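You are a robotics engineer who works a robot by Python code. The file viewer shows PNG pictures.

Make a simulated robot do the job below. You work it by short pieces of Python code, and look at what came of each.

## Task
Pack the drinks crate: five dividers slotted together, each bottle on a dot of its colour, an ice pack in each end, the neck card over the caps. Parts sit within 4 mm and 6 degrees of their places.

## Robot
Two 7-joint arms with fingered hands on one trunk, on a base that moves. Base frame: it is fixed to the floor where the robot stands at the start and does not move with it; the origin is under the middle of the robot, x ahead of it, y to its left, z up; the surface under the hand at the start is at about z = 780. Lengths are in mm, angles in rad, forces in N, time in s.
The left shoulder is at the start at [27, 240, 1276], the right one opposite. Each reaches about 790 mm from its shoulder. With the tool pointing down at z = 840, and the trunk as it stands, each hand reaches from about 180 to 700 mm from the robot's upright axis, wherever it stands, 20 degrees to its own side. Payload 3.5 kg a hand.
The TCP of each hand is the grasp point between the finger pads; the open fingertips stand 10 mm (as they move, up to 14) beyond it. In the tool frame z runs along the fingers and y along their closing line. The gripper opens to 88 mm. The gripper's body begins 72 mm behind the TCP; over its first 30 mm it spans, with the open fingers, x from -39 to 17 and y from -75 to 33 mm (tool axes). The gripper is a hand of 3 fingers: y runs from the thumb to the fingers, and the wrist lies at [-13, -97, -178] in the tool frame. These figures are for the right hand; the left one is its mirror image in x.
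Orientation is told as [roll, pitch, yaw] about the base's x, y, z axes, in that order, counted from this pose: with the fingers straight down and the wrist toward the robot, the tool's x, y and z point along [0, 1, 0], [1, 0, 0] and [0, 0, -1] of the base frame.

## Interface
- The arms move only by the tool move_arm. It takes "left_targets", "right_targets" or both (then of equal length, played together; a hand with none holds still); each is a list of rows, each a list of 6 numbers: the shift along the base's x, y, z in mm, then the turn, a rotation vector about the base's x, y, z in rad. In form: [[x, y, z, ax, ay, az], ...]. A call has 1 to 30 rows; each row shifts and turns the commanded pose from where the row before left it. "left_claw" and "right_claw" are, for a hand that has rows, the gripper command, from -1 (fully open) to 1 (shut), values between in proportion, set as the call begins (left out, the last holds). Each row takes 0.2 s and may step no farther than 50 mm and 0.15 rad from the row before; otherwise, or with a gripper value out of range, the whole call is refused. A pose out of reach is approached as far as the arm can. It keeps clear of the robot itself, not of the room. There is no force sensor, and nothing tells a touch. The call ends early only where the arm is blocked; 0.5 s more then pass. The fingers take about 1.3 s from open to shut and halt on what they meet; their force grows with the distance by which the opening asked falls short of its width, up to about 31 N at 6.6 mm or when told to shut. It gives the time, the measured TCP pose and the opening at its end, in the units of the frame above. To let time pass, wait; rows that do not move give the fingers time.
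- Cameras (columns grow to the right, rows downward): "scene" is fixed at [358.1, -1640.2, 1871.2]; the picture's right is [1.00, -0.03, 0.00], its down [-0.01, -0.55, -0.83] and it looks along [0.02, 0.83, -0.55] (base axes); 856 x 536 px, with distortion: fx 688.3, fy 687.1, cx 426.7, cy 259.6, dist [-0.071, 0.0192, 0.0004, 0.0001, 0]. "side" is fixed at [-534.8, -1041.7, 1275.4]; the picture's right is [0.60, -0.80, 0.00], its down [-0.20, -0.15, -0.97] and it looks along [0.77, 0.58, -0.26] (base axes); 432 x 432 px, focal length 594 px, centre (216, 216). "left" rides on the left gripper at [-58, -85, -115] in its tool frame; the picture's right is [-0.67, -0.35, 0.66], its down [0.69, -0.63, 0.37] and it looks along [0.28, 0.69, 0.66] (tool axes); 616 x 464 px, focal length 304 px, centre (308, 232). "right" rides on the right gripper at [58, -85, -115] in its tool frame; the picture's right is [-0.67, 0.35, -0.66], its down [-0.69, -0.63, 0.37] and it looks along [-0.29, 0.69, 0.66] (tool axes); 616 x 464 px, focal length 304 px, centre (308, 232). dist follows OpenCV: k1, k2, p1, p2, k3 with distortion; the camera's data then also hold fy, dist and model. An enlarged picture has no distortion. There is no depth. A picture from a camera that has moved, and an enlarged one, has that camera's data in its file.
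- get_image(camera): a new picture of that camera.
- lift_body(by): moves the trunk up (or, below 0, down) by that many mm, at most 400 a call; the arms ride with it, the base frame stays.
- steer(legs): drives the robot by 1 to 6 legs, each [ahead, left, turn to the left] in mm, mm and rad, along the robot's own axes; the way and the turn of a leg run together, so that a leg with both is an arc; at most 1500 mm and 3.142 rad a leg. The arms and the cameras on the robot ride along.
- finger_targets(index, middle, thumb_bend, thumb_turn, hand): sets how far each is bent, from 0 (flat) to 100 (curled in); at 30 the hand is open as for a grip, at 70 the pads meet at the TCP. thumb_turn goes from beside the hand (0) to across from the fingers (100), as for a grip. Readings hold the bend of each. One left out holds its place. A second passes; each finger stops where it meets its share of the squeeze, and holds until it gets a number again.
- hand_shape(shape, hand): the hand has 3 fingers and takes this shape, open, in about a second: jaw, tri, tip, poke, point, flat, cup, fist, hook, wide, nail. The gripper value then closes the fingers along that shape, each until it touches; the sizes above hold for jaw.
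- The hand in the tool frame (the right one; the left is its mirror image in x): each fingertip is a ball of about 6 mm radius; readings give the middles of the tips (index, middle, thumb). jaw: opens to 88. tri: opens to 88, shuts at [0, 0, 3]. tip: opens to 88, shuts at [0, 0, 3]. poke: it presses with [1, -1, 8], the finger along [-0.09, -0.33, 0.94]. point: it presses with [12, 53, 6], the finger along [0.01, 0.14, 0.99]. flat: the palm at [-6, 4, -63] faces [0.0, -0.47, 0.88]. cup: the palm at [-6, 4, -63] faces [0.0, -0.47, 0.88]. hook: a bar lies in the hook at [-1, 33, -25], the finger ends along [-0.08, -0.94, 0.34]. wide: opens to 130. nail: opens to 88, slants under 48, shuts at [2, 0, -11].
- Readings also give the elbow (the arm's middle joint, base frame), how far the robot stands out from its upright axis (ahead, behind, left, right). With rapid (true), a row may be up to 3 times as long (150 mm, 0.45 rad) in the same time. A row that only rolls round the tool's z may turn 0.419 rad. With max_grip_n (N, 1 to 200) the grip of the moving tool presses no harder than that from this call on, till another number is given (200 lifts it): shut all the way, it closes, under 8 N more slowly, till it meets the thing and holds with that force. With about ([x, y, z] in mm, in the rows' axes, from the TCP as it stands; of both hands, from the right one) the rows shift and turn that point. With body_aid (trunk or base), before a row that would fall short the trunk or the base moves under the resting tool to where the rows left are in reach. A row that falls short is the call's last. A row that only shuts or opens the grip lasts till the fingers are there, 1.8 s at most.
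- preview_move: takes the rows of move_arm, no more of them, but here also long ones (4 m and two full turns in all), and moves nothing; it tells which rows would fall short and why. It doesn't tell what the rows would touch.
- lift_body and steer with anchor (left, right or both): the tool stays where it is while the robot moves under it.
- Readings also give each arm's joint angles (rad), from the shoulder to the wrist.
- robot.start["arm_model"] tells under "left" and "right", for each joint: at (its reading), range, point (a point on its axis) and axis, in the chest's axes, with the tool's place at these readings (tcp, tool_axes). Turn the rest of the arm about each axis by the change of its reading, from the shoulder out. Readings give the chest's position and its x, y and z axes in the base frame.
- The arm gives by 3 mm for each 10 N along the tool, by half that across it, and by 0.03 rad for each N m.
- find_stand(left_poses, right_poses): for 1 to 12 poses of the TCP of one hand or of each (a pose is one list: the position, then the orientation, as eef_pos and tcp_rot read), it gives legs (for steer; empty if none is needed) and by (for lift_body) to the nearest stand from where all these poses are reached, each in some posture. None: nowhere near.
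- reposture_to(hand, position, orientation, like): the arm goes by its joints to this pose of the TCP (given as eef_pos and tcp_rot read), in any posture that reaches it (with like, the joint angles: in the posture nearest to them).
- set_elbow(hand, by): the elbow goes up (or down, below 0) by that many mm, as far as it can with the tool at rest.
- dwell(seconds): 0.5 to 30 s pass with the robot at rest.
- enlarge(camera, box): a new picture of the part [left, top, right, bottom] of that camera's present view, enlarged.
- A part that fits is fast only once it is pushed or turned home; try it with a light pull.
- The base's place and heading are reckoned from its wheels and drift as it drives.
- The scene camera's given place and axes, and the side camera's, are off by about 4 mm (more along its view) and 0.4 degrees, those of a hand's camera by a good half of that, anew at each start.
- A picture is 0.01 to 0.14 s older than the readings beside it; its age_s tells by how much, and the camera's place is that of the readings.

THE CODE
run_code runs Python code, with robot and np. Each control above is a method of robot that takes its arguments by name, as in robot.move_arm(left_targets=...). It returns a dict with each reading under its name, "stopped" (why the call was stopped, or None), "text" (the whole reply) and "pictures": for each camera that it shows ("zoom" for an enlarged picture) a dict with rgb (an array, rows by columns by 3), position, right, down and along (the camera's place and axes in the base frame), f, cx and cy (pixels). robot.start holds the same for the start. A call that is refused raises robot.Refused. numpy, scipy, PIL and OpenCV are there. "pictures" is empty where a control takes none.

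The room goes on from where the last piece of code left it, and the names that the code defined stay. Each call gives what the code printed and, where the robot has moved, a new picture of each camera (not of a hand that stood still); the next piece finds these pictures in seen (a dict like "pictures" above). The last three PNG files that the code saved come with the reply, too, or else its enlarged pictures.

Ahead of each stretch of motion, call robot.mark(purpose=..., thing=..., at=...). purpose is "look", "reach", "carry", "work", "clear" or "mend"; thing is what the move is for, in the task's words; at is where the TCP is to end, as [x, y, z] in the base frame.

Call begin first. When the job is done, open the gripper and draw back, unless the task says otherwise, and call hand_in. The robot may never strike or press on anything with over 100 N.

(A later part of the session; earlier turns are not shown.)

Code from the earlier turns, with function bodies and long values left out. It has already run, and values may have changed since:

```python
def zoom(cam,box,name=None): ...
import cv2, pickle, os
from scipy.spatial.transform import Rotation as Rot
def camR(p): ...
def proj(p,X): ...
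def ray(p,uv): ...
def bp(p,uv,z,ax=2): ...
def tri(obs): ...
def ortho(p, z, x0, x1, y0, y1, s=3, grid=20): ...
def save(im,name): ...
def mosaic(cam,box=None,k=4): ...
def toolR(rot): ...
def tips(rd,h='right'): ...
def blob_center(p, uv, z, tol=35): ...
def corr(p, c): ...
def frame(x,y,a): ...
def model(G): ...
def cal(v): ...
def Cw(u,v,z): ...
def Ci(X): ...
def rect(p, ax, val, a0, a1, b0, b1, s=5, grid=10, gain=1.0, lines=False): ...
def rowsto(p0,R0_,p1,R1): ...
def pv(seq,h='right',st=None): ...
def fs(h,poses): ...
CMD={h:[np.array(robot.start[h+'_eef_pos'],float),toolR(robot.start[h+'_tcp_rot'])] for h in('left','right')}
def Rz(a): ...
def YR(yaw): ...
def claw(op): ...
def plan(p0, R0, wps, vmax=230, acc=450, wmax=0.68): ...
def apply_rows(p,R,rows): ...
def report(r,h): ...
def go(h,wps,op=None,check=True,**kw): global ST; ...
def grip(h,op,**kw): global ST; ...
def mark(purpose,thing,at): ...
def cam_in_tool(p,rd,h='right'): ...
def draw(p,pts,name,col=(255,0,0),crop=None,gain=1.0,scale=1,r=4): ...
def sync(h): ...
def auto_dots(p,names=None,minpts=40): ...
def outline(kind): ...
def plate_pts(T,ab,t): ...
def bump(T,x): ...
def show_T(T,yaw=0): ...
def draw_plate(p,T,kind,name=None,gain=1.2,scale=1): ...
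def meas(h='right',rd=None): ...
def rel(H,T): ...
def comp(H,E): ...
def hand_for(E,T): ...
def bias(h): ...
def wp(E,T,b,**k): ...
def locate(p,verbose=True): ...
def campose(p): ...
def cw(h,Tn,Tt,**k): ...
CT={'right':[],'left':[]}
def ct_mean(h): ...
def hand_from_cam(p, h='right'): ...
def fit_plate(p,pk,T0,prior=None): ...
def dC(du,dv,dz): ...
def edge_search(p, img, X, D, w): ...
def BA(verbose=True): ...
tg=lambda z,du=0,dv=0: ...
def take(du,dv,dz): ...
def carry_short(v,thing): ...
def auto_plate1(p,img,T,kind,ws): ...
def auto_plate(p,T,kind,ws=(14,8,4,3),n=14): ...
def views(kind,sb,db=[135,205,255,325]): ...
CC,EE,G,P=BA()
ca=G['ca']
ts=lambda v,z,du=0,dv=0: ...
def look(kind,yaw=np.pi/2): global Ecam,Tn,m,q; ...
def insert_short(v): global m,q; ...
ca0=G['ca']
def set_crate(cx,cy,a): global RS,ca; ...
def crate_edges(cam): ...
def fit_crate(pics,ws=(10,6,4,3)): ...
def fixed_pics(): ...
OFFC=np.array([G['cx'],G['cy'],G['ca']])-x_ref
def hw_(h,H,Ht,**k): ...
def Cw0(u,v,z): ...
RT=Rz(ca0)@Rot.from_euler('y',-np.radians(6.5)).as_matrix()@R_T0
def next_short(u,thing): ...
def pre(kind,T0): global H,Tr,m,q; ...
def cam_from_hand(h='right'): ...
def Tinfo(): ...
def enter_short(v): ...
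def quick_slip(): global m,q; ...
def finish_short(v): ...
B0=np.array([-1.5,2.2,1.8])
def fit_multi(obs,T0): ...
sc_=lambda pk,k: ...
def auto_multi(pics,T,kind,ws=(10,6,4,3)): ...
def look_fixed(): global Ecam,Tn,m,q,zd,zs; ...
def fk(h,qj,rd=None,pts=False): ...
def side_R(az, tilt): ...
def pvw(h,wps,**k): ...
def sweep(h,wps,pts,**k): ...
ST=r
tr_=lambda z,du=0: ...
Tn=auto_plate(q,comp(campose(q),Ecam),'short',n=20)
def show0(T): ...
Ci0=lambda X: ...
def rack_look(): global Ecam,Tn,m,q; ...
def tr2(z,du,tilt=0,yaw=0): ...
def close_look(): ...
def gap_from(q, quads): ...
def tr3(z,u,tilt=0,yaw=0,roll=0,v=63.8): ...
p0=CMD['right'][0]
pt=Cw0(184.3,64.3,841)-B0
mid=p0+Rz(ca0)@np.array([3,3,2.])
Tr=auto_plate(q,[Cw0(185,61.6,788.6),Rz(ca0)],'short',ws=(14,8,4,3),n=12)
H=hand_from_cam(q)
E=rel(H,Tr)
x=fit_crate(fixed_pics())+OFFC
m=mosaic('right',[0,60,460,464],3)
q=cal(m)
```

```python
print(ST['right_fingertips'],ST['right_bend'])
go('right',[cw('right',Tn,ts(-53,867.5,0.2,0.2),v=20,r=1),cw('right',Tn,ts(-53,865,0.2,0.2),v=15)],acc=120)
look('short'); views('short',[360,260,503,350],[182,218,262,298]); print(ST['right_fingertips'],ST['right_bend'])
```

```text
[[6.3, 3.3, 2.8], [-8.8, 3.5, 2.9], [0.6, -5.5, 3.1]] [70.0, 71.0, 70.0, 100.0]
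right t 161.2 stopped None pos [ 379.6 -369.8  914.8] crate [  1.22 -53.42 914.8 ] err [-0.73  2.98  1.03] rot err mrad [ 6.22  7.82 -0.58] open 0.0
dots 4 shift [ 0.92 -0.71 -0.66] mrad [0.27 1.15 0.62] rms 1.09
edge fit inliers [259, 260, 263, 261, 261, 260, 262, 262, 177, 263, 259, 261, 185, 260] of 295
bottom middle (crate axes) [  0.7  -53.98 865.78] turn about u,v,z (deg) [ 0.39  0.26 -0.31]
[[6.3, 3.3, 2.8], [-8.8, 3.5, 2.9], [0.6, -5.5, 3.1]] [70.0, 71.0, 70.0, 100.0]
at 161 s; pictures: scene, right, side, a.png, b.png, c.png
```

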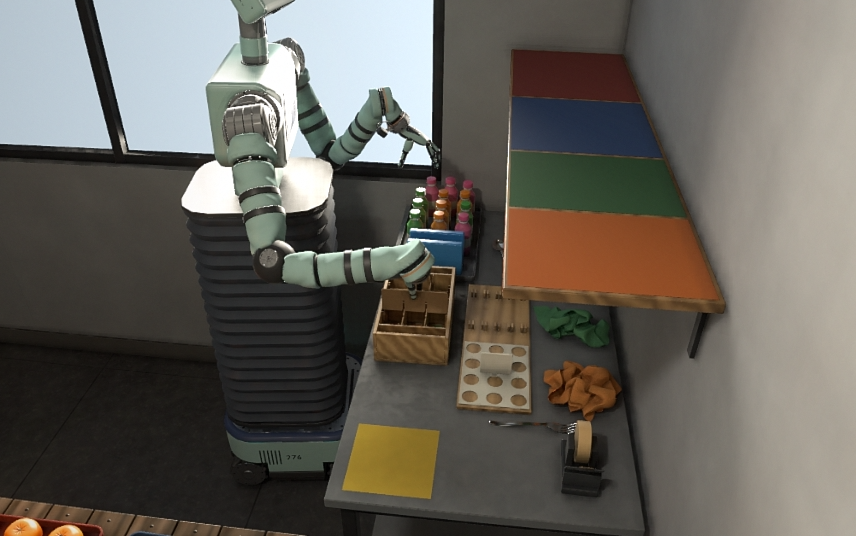

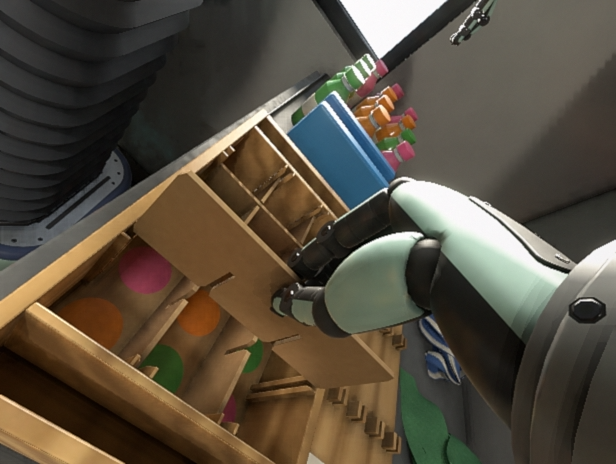

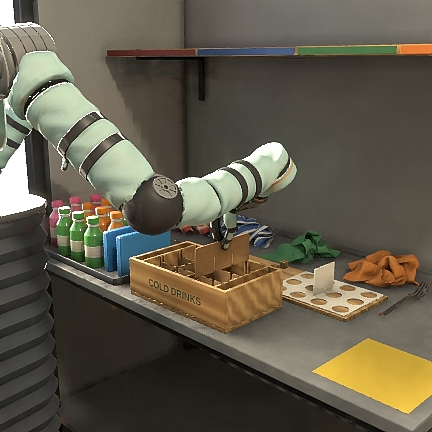

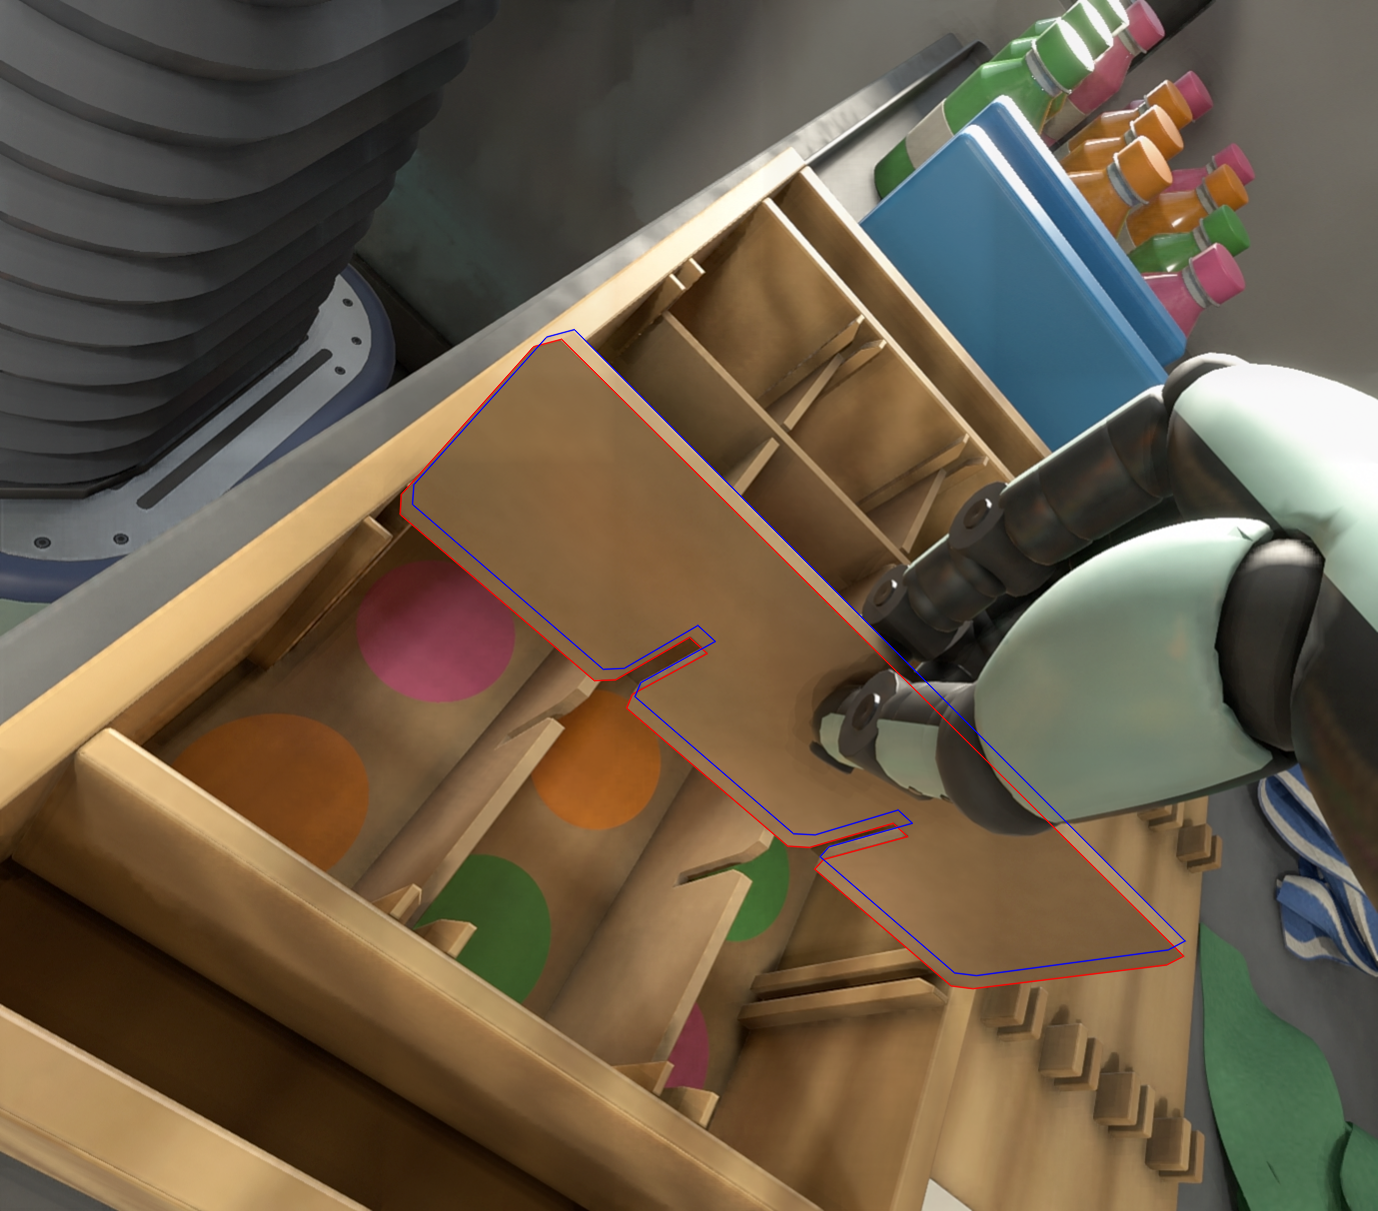

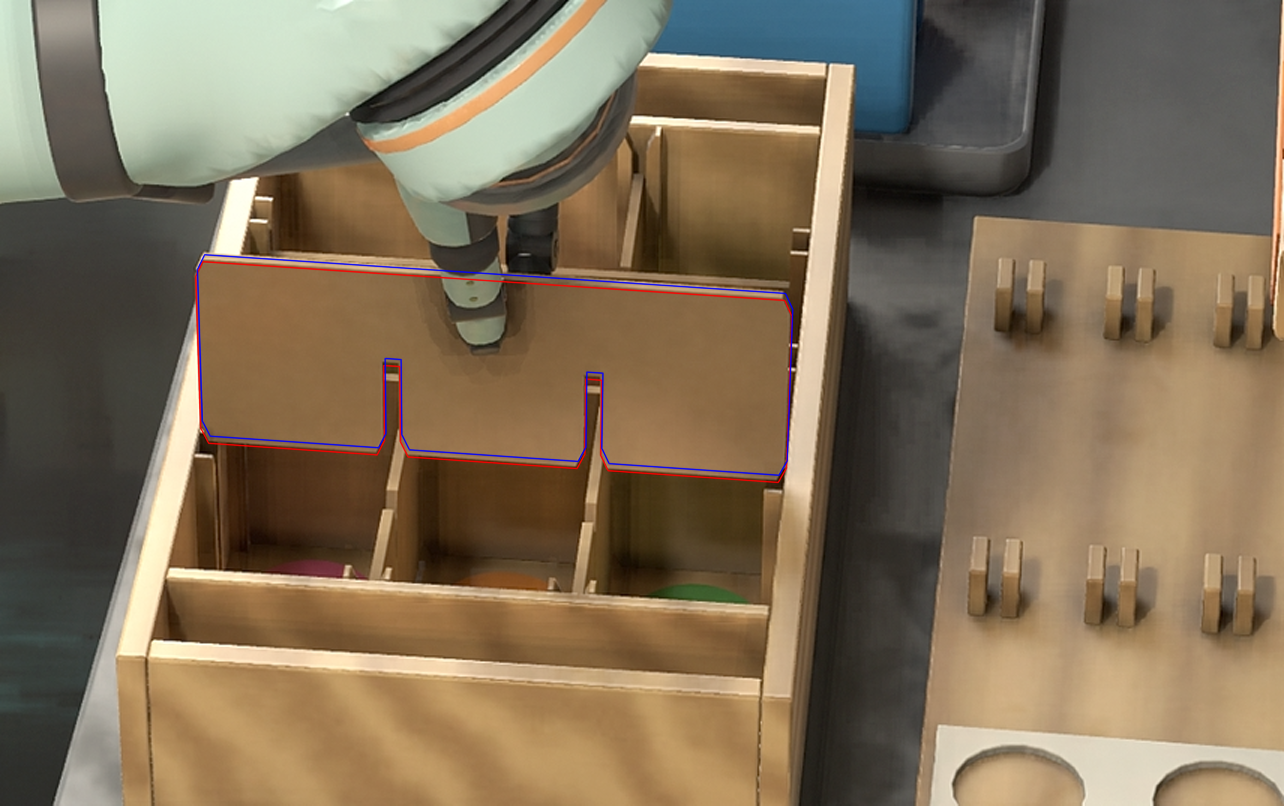

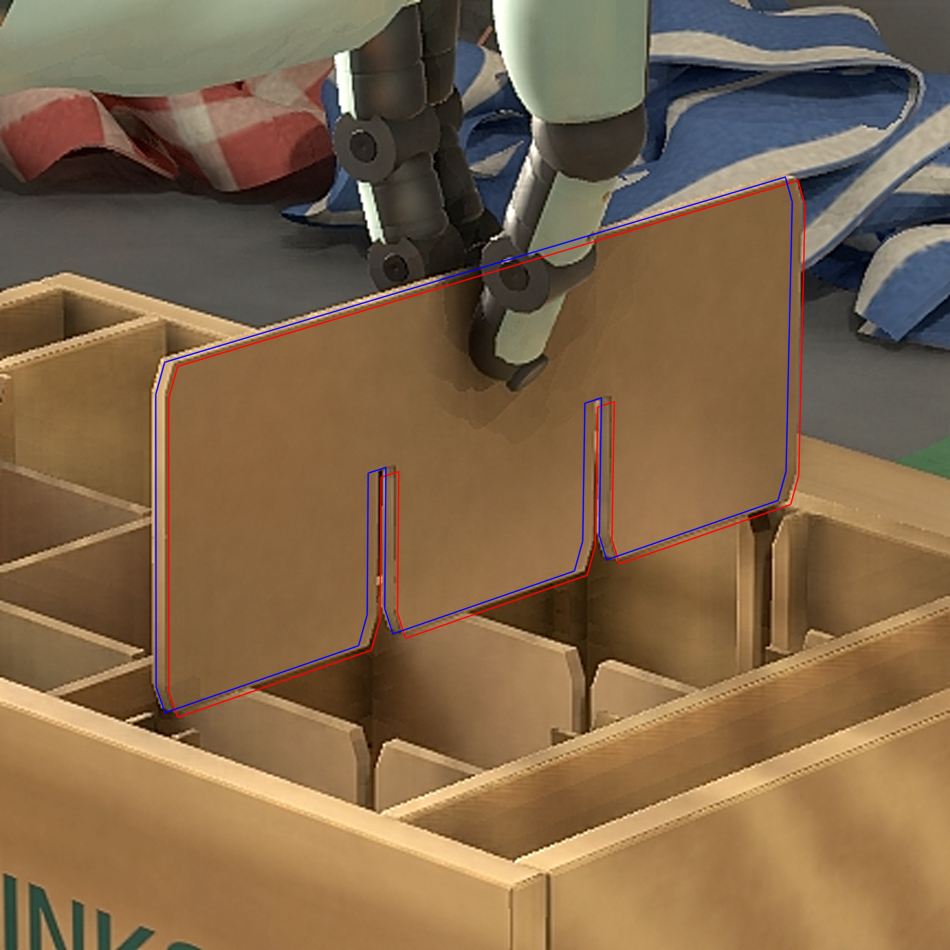

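```python
zs=cal(zoom('scene',[360,260,503,350])|{'cam':'scene'}); zd=cal(zoom('side',[182,218,262,298])|{'cam':'side'})
Tf,n1,n2=auto_multi([zs,zd],Tn,'short',ws=(5,4,3)); show_T(Tf,np.pi/2); print(n1,n2)
Tm=[(Tf[0]+Tn[0])/2,Rot.from_matrix([Tf[1],Tn[1]]).mean().as_matrix()]
go('right',[cw('right',Tm,ts(-53,861.5,0.1,0.1),v=10)],acc=80)
look('short'); print('corners',Ci(plate_pts(Tn,[(77.5,5),(-77.5,5)],0)))
zs=cal(zoom('scene',[360,260,503,350])|{'cam':'scene'}); zd=cal(zoom('side',[182,218,262,298])|{'cam':'side'})
Tf,n1,n2=auto_multi([zs,zd],Tn,'short',ws=(5,4,3)); show_T(Tf,np.pi/2)
save(cv2.resize(zs['rgb'],None,fx=1.5,fy=1.5,interpolation=cv2.INTER_CUBIC),'a.png')
```

```text
bottom middle (crate axes) [  0.27 -53.71 866.43] turn about u,v,z (deg) [ 0.42  0.18 -0.48]
494 577
right t 162.3 stopped None pos [ 378.8 -366.6  911. ] crate [  0.04 -50.34 911.  ] err [-1.14  4.83  1.81] rot err mrad [9.14 6.39 0.09] open 0.0
dots 2 shift [ 1.34 -1.68  1.25] mrad [-0.4   0.47 -1.09] rms 0.25
edge fit inliers [260, 259, 260, 261, 259, 260, 259, 259, 184, 260, 259, 259, 184, 260] of 295
bottom middle (crate axes) [ -0.08 -52.01 861.64] turn about u,v,z (deg) [ 0.07 -0.04  0.01]
corners [[-77.59 -52.02 866.59]
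 [ 77.41 -52.   866.7 ]]
bottom middle (crate axes) [ -0.6  -51.61 861.54] turn about u,v,z (deg) [ 0.09 -0.16 -0.08]
at 162 s; pictures: scene, right, side, a.png
```

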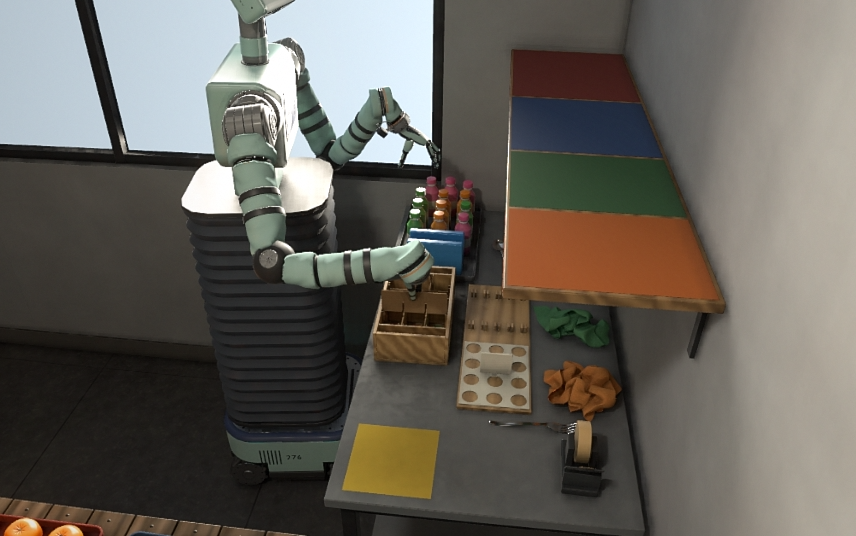

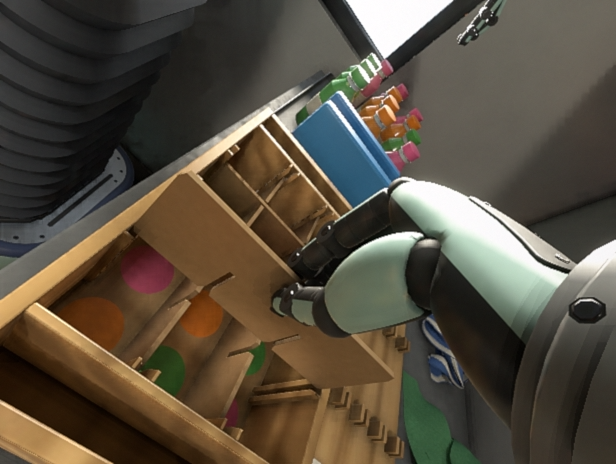

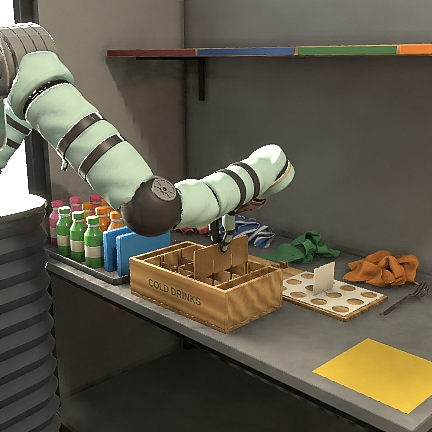

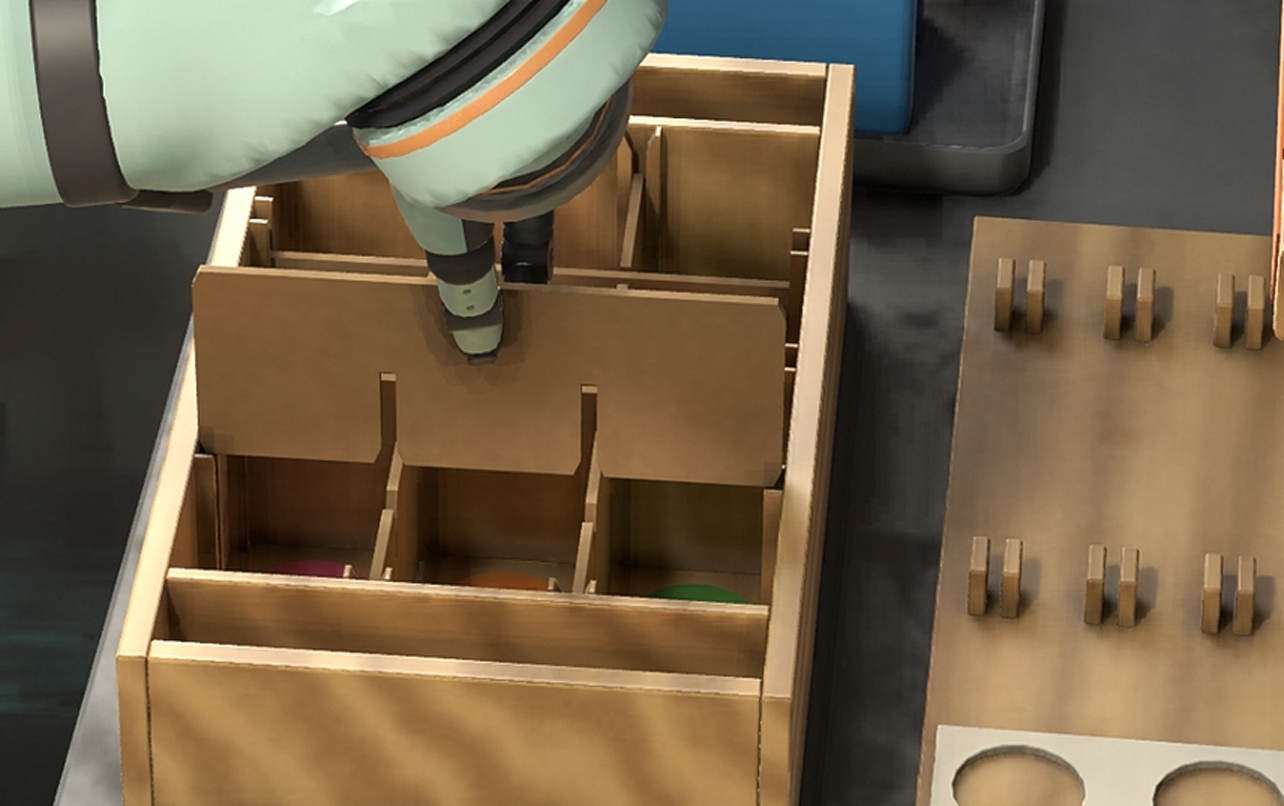

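```python
Tm=[(Tf[0]+Tn[0])/2,Rot.from_matrix([Tf[1],Tn[1]]).mean().as_matrix()]
go('right',[cw('right',Tm,ts(-53,861.0,0.1,0),v=8,r=0.5),cw('right',Tm,ts(-53,853,0.1,0),v=14)],acc=80)
look('short'); print('corners',Ci(plate_pts(Tn,[(77.5,5),(-77.5,5)],0)))
zs=cal(zoom('scene',[360,260,503,350])|{'cam':'scene'}); zd=cal(zoom('side',[182,218,262,298])|{'cam':'side'})
Tf,n1,n2=auto_multi([zs,zd],Tn,'short',ws=(5,4,3)); show_T(Tf,np.pi/2)
save(cv2.resize(zs['rgb'],None,fx=1.5,fy=1.5,interpolation=cv2.INTER_CUBIC),'a.png')
```

```text
right t 163.5 stopped None pos [ 377.1 -367.3  903.5] crate [ -1.57 -51.24 903.5 ] err [-3.22  5.31  2.91] rot err mrad [ 0.18  4.61 -0.69] open 0.0
dots 3 shift [ 0.8  -1.45  0.84] mrad [ 0.52  0.34 -0.31] rms 1.08
edge fit inliers [252, 251, 255, 252, 251, 252, 252, 254, 178, 251, 254, 252, 253, 252] of 295
bottom middle (crate axes) [  1.57 -52.8  854.09] turn about u,v,z (deg) [ 0.05 -3.99 -0.2 ]
corners [[-76.09 -52.53 853.67]
 [ 78.54 -53.08 864.47]]
bottom middle (crate axes) [  1.52 -52.63 854.3 ] turn about u,v,z (deg) [-0.12 -4.21 -0.24]
at 163 s; pictures: scene, right, side, a.png
```

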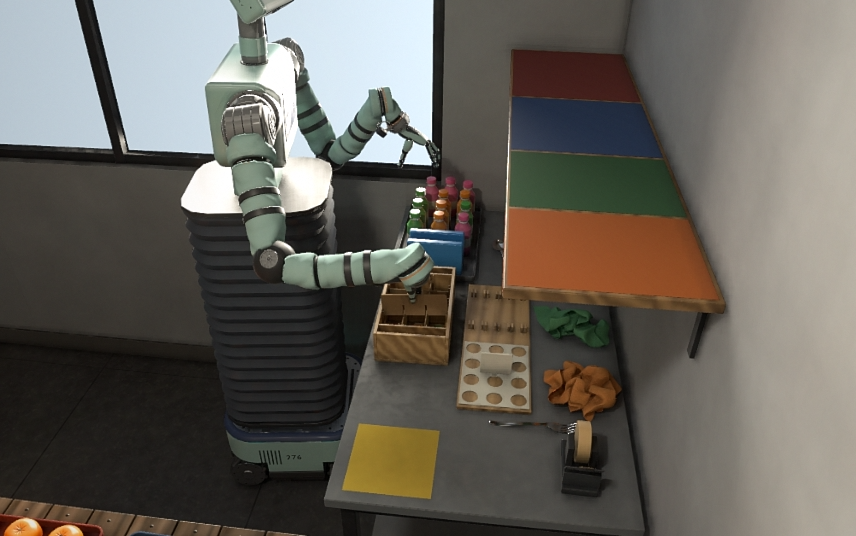

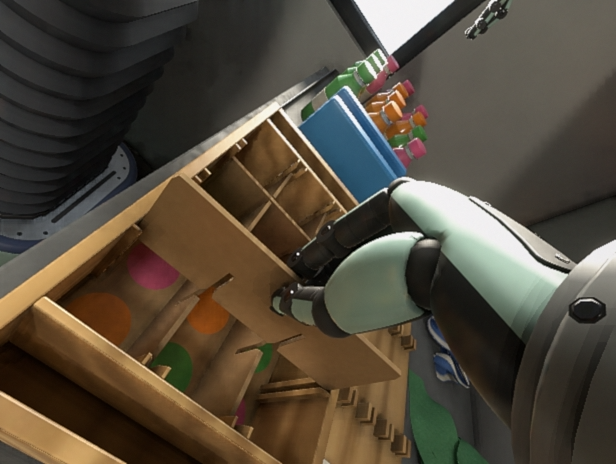

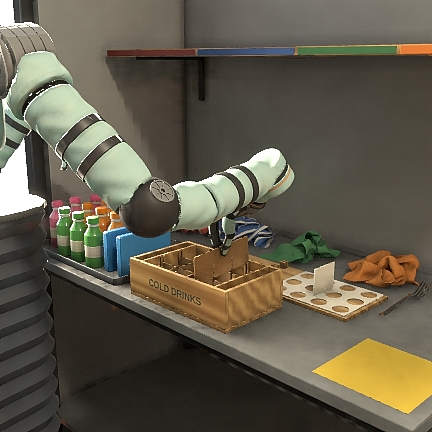

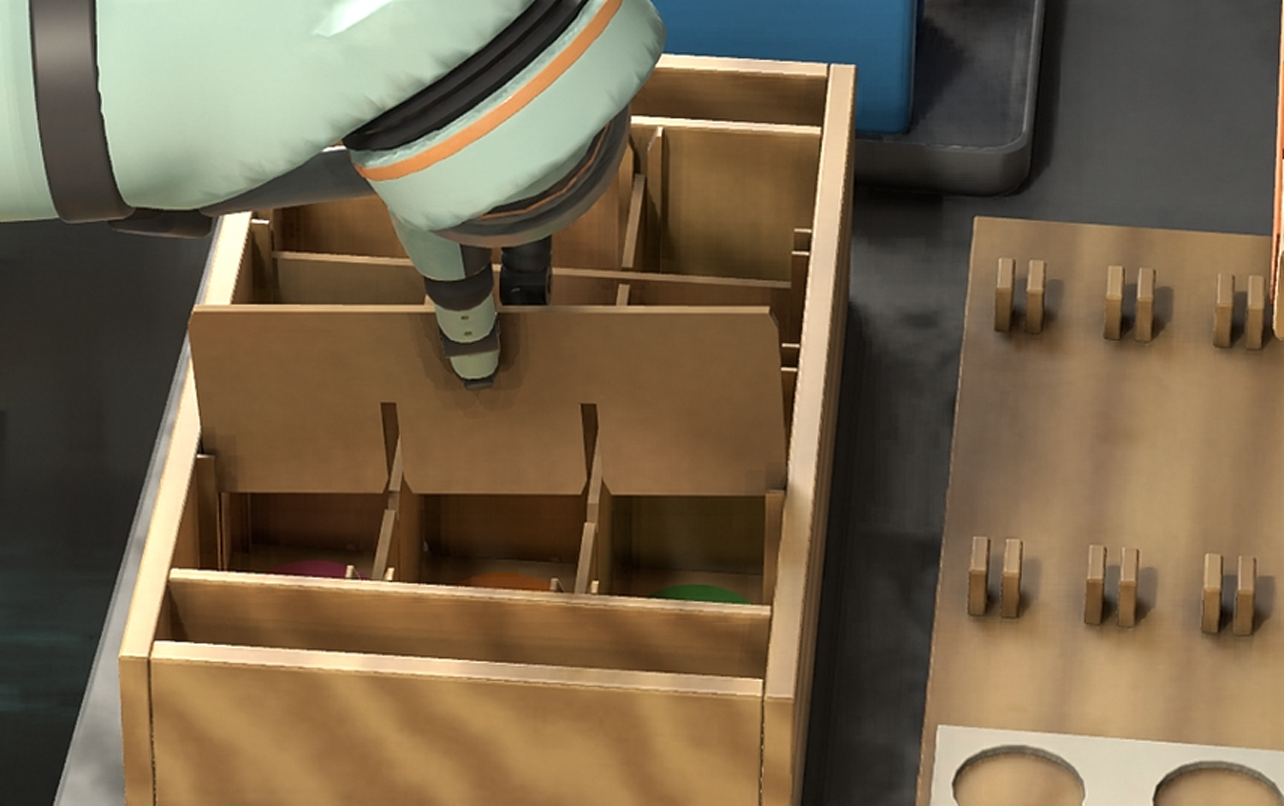

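```python
x=fit_crate(fixed_pics())+OFFC; print(x, Ci([x[0],x[1],0]))
for T in (Tn,Tf): print('corners',Ci(plate_pts(T,[(77.5,5),(77.5,15),(-77.5,5),(-75.5,0)],0)))
z2=cal(zoom('scene',[360,260,503,350])|{'cam':'scene'})
im=z2['rgb']; a=cv2.resize(im[260:350,105:195],None,fx=8,fy=8,interpolation=cv2.INTER_CUBIC); b=cv2.resize(im[270:360,475:565],None,fx=8,fy=8,interpolation=cv2.INTER_CUBIC)
save(np.hstack([a,b]),'a.png'); draw_plate(q,Tn,'short','b.png')
print(ST['right_fingertips'])
```

```text
crate [ 385.01 -316.48] -0.1205 inliers 762 of 953
[ 385.22 -316.87   -0.12] [ 0.46 -0.2   0.  ]
corners [[-76.09 -52.53 853.67]
 [-76.78 -52.54 863.65]
 [ 78.54 -53.08 864.47]
 [ 76.89 -53.07 859.34]]
corners [[-76.13 -52.29 853.59]
 [-76.87 -52.27 863.57]
 [ 78.45 -52.94 864.97]
 [ 76.82 -52.94 859.84]]
[[5.6, 4.5, 3.3], [-8.8, 3.5, 2.9], [2.1, -5.9, 2.7]]
at 163 s; pictures: a.png, b.png
```

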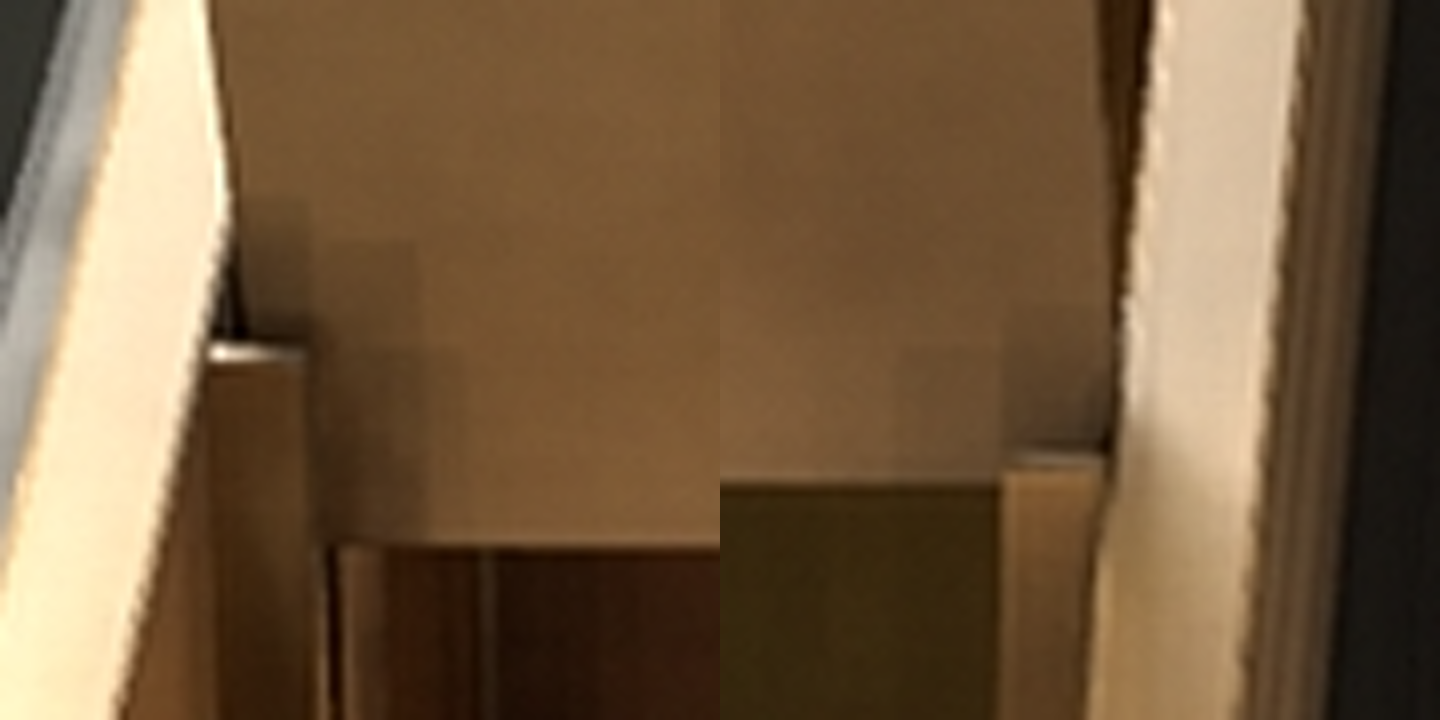

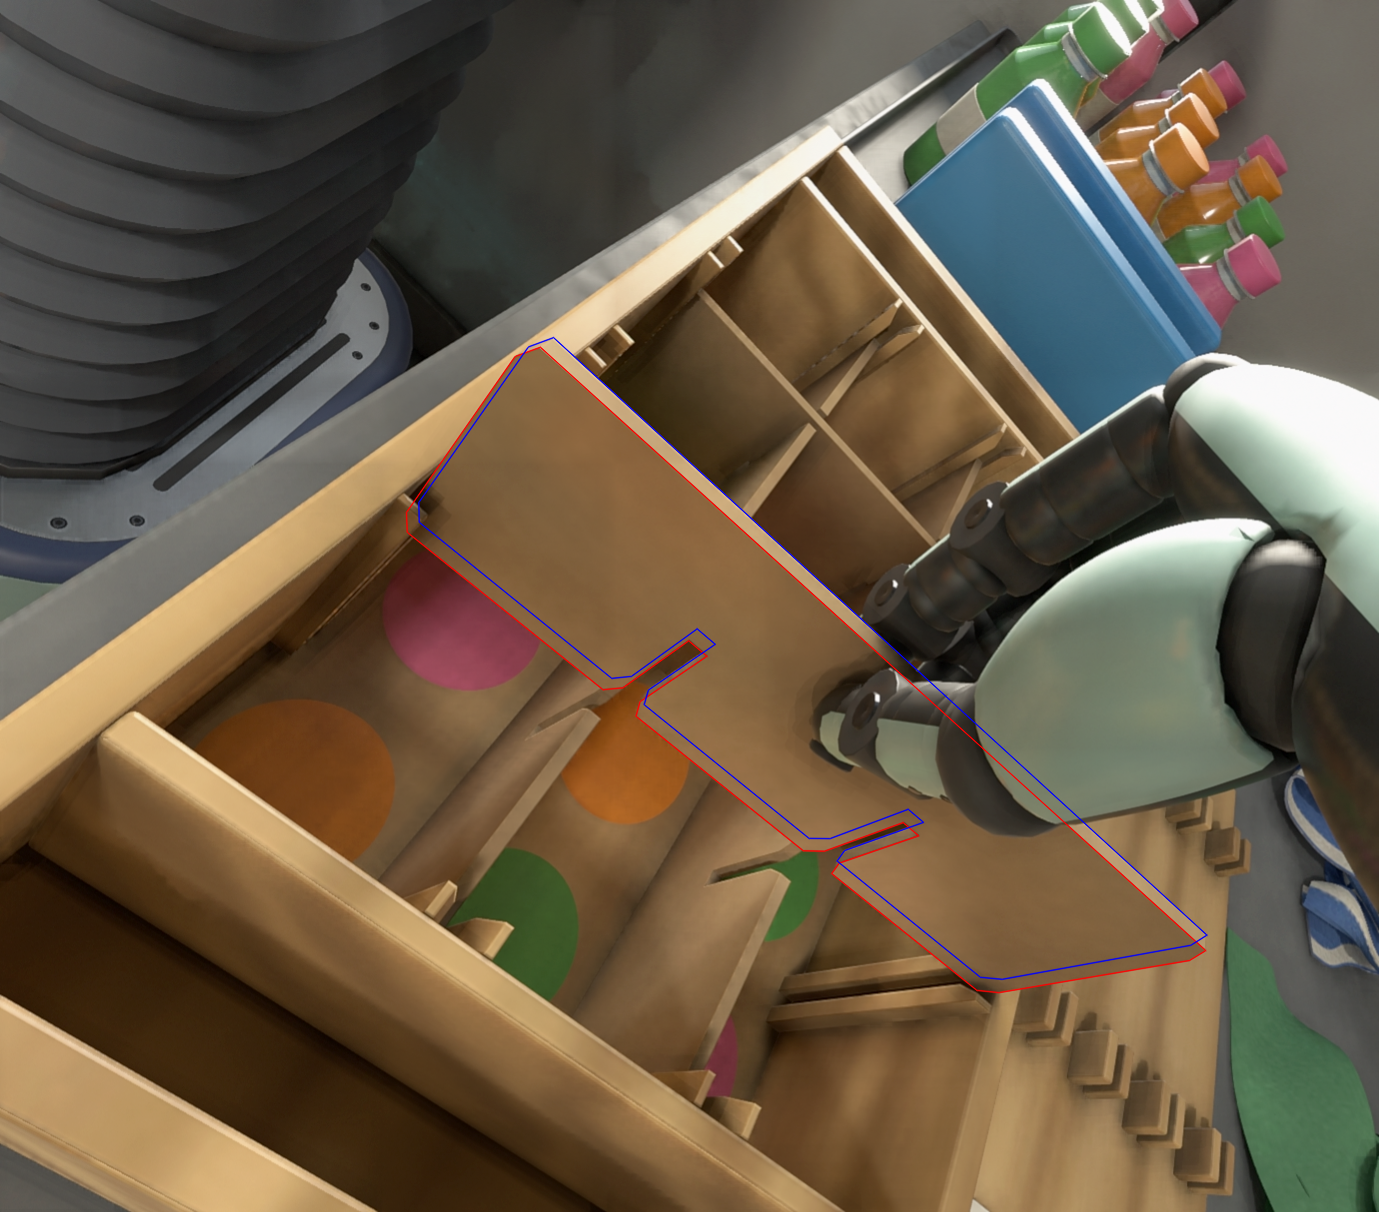

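```python
set_crate(*x)
def tsl(v,z,du,deg): return [Cw(du,v,z),Rz(ca)@Rot.from_euler('y',deg,degrees=True).as_matrix()@Rz(np.pi/2)]
c,a=Tinfo(); print(c,a)
mark('carry','third short divider',Cw(0,-53,840))
go('right',[cw('right',Tn,tsl(-52.8,c[2]+2.2,c[0]-1.6,-2.6),v=12,r=0.5),cw('right',Tn,tsl(-52.8,c[2]+0.5,-0.8,-0.4),v=14)],acc=80)
look('short'); print('corners',Ci(plate_pts(Tn,[(77.5,5),(-77.5,5)],0)))
def fixed_T():
    global zs,zd,Tf,Tm
    zs=cal(zoom('scene',[360,260,503,350])|{'cam':'scene'}); zd=cal(zoom('side',[182,218,262,298])|{'cam':'side'})
    Tf,n1,n2=auto_multi([zs,zd],Tn,'short',ws=(5,4,3)); show_T(Tf,np.pi/2); Tm=[(Tf[0]+Tn[0])/2,Rot.from_matrix([Tf[1],Tn[1]]).mean().as_matrix()]
    save(cv2.resize(zs['rgb'],None,fx=1.5,fy=1.5,interpolation=cv2.INTER_CUBIC),'a.png')
fixed_T(); print('corners',Ci(plate_pts(Tf,[(77.5,5),(-77.5,5)],0)))
```

```text
[  1.05 -52.6  854.09] [ 0.05 -3.99 -0.27]
right t 165.7 stopped None pos [ 377.9 -370.2  902.8] crate [ -0.95 -53.82 902.8 ] err [-3.48  2.68  1.84] rot err mrad [6.99 5.93 0.56] open 0.0
dots 2 shift [-0.7  -1.44  1.54] mrad [-2.19  1.66  4.72] rms 0.62
edge fit inliers [251, 250, 196, 250, 250, 191, 250, 248, 169, 246, 250, 248, 188, 247] of 295
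bottom middle (crate axes) [  1.49 -52.99 854.02] turn about u,v,z (deg) [ 0.88 -4.   -0.2 ]
corners [[-76.17 -52.76 853.6 ]
 [ 78.46 -53.38 864.41]]
bottom middle (crate axes) [  2.27 -52.7  854.  ] turn about u,v,z (deg) [ 0.73 -4.09 -0.01]
corners [[-75.39 -52.71 853.45]
 [ 79.21 -52.82 864.51]]
at 166 s; pictures: scene, right, side, a.png
```

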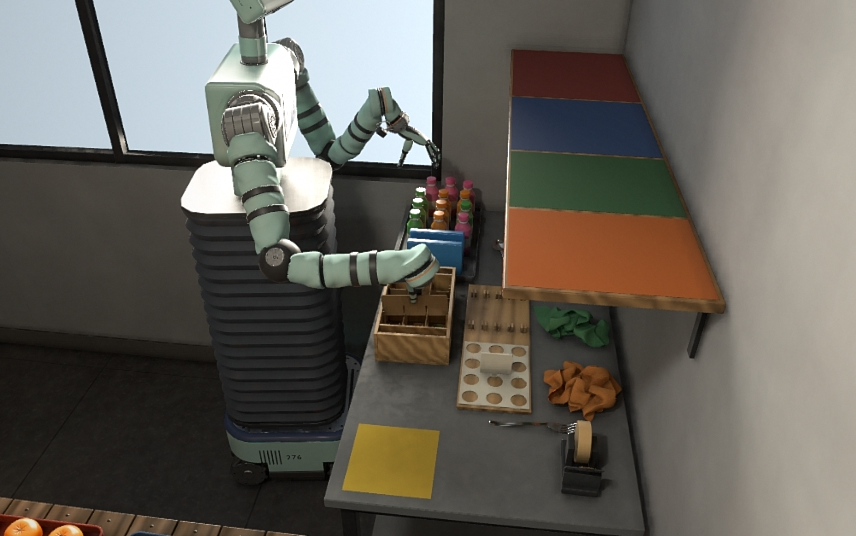

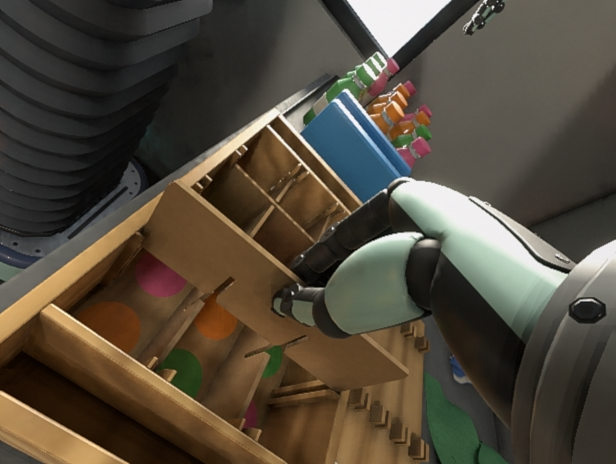

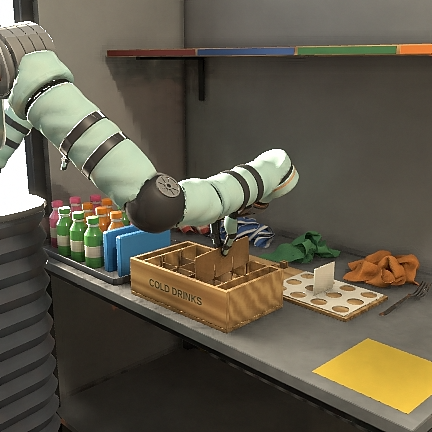

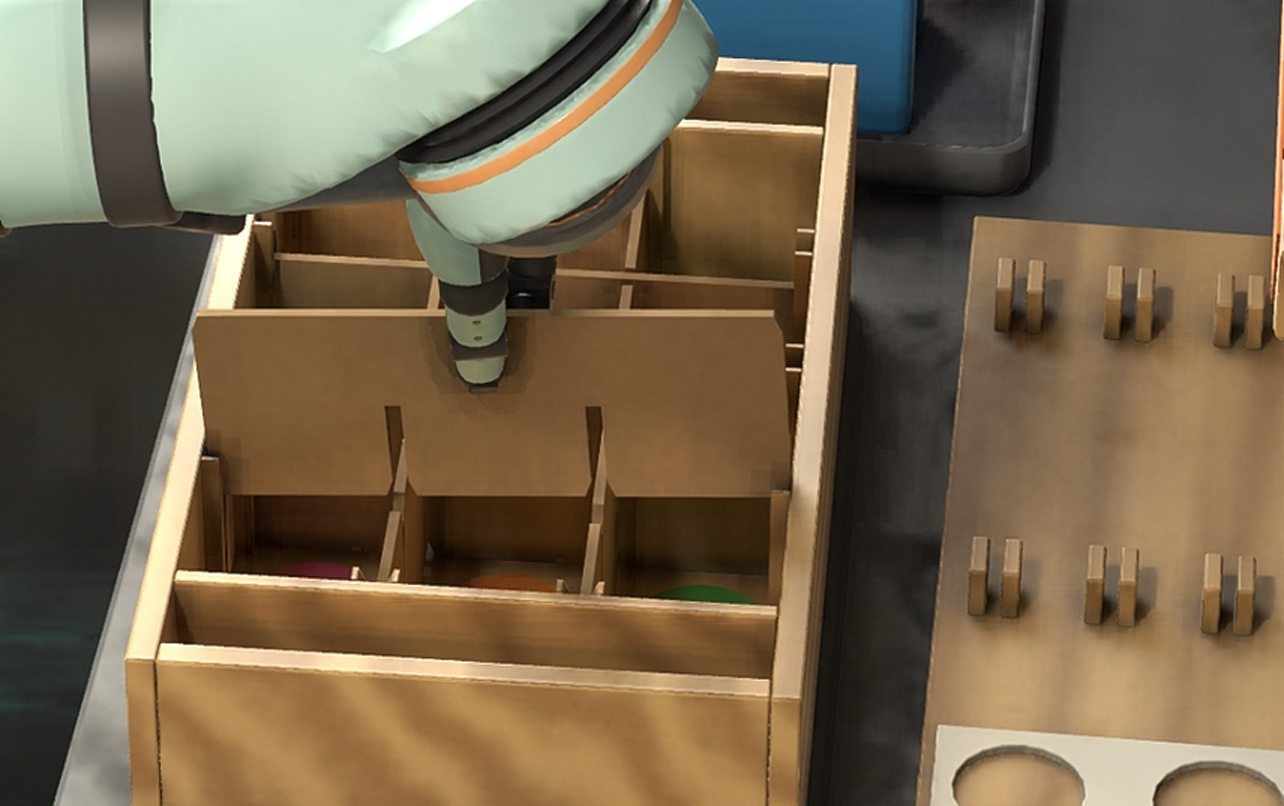

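```python
x=fit_crate(fixed_pics())+OFFC; print(x, Ci([x[0],x[1],0])); set_crate(*x)
print('corners',Ci(plate_pts(Tf,[(77.5,5),(77.5,15),(-77.5,5)],0)))
mark('mend','third short divider',Cw(-2,-53,903))
go('right',[dict(p=CMD['right'][0]+dC(-2.8,0.5,0.6),v=8)],acc=60)
x=fit_crate(fixed_pics())+OFFC; print(x, Ci([x[0],x[1],0])); set_crate(*x)
look('short'); fixed_T()
for T in (Tn,Tf): print('corners',Ci(plate_pts(T,[(77.5,5),(77.5,15),(-77.5,5)],0)))
def ends():
    im=zs['rgb']; a=cv2.resize(im[260:350,105:195],None,fx=8,fy=8,interpolation=cv2.INTER_CUBIC); b=cv2.resize(im[270:360,475:565],None,fx=8,fy=8,interpolation=cv2.INTER_CUBIC)
    save(np.hstack([a,b]),'b.png')
ends()
```

```text
crate [ 386.09 -316.78] -0.1163 inliers 819 of 945
[ 386.31 -317.17   -0.11] [ 1.11 -0.17  0.  ]
corners [[-76.72 -52.22 853.45]
 [-77.43 -52.35 863.43]
 [ 77.88 -52.98 864.51]]
right t 166.6 stopped None pos [ 377.8 -368.4  903.5] crate [ -2.59 -51.87 903.5 ] err [-0.85  3.66  1.94] rot err mrad [5.   6.15 0.56] open 0.0
crate [ 385.96 -317.11] -0.1158 inliers 755 of 944
[ 386.17 -317.5    -0.11] [-0.1  -0.34  0.  ]
dots 2 shift [ 2.82 -1.38  0.87] mrad [-0.28  0.51 -1.58] rms 0.24
edge fit inliers [243, 251, 247, 246, 245, 244, 245, 243, 180, 244, 248, 247, 189, 242] of 295
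bottom middle (crate axes) [ -0.38 -53.44 853.07] turn about u,v,z (deg) [-1.35 -1.29 -0.48]
bottom middle (crate axes) [ -0.77 -52.56 852.54] turn about u,v,z (deg) [-1.32 -1.24 -0.47]
corners [[-77.97 -52.68 856.31]
 [-78.2  -52.45 866.3 ]
 [ 76.98 -53.95 859.82]]
corners [[-78.35 -51.83 855.86]
 [-78.57 -51.6  865.85]
 [ 76.61 -53.05 859.22]]
at 167 s; pictures: scene, side, a.png, b.png
```

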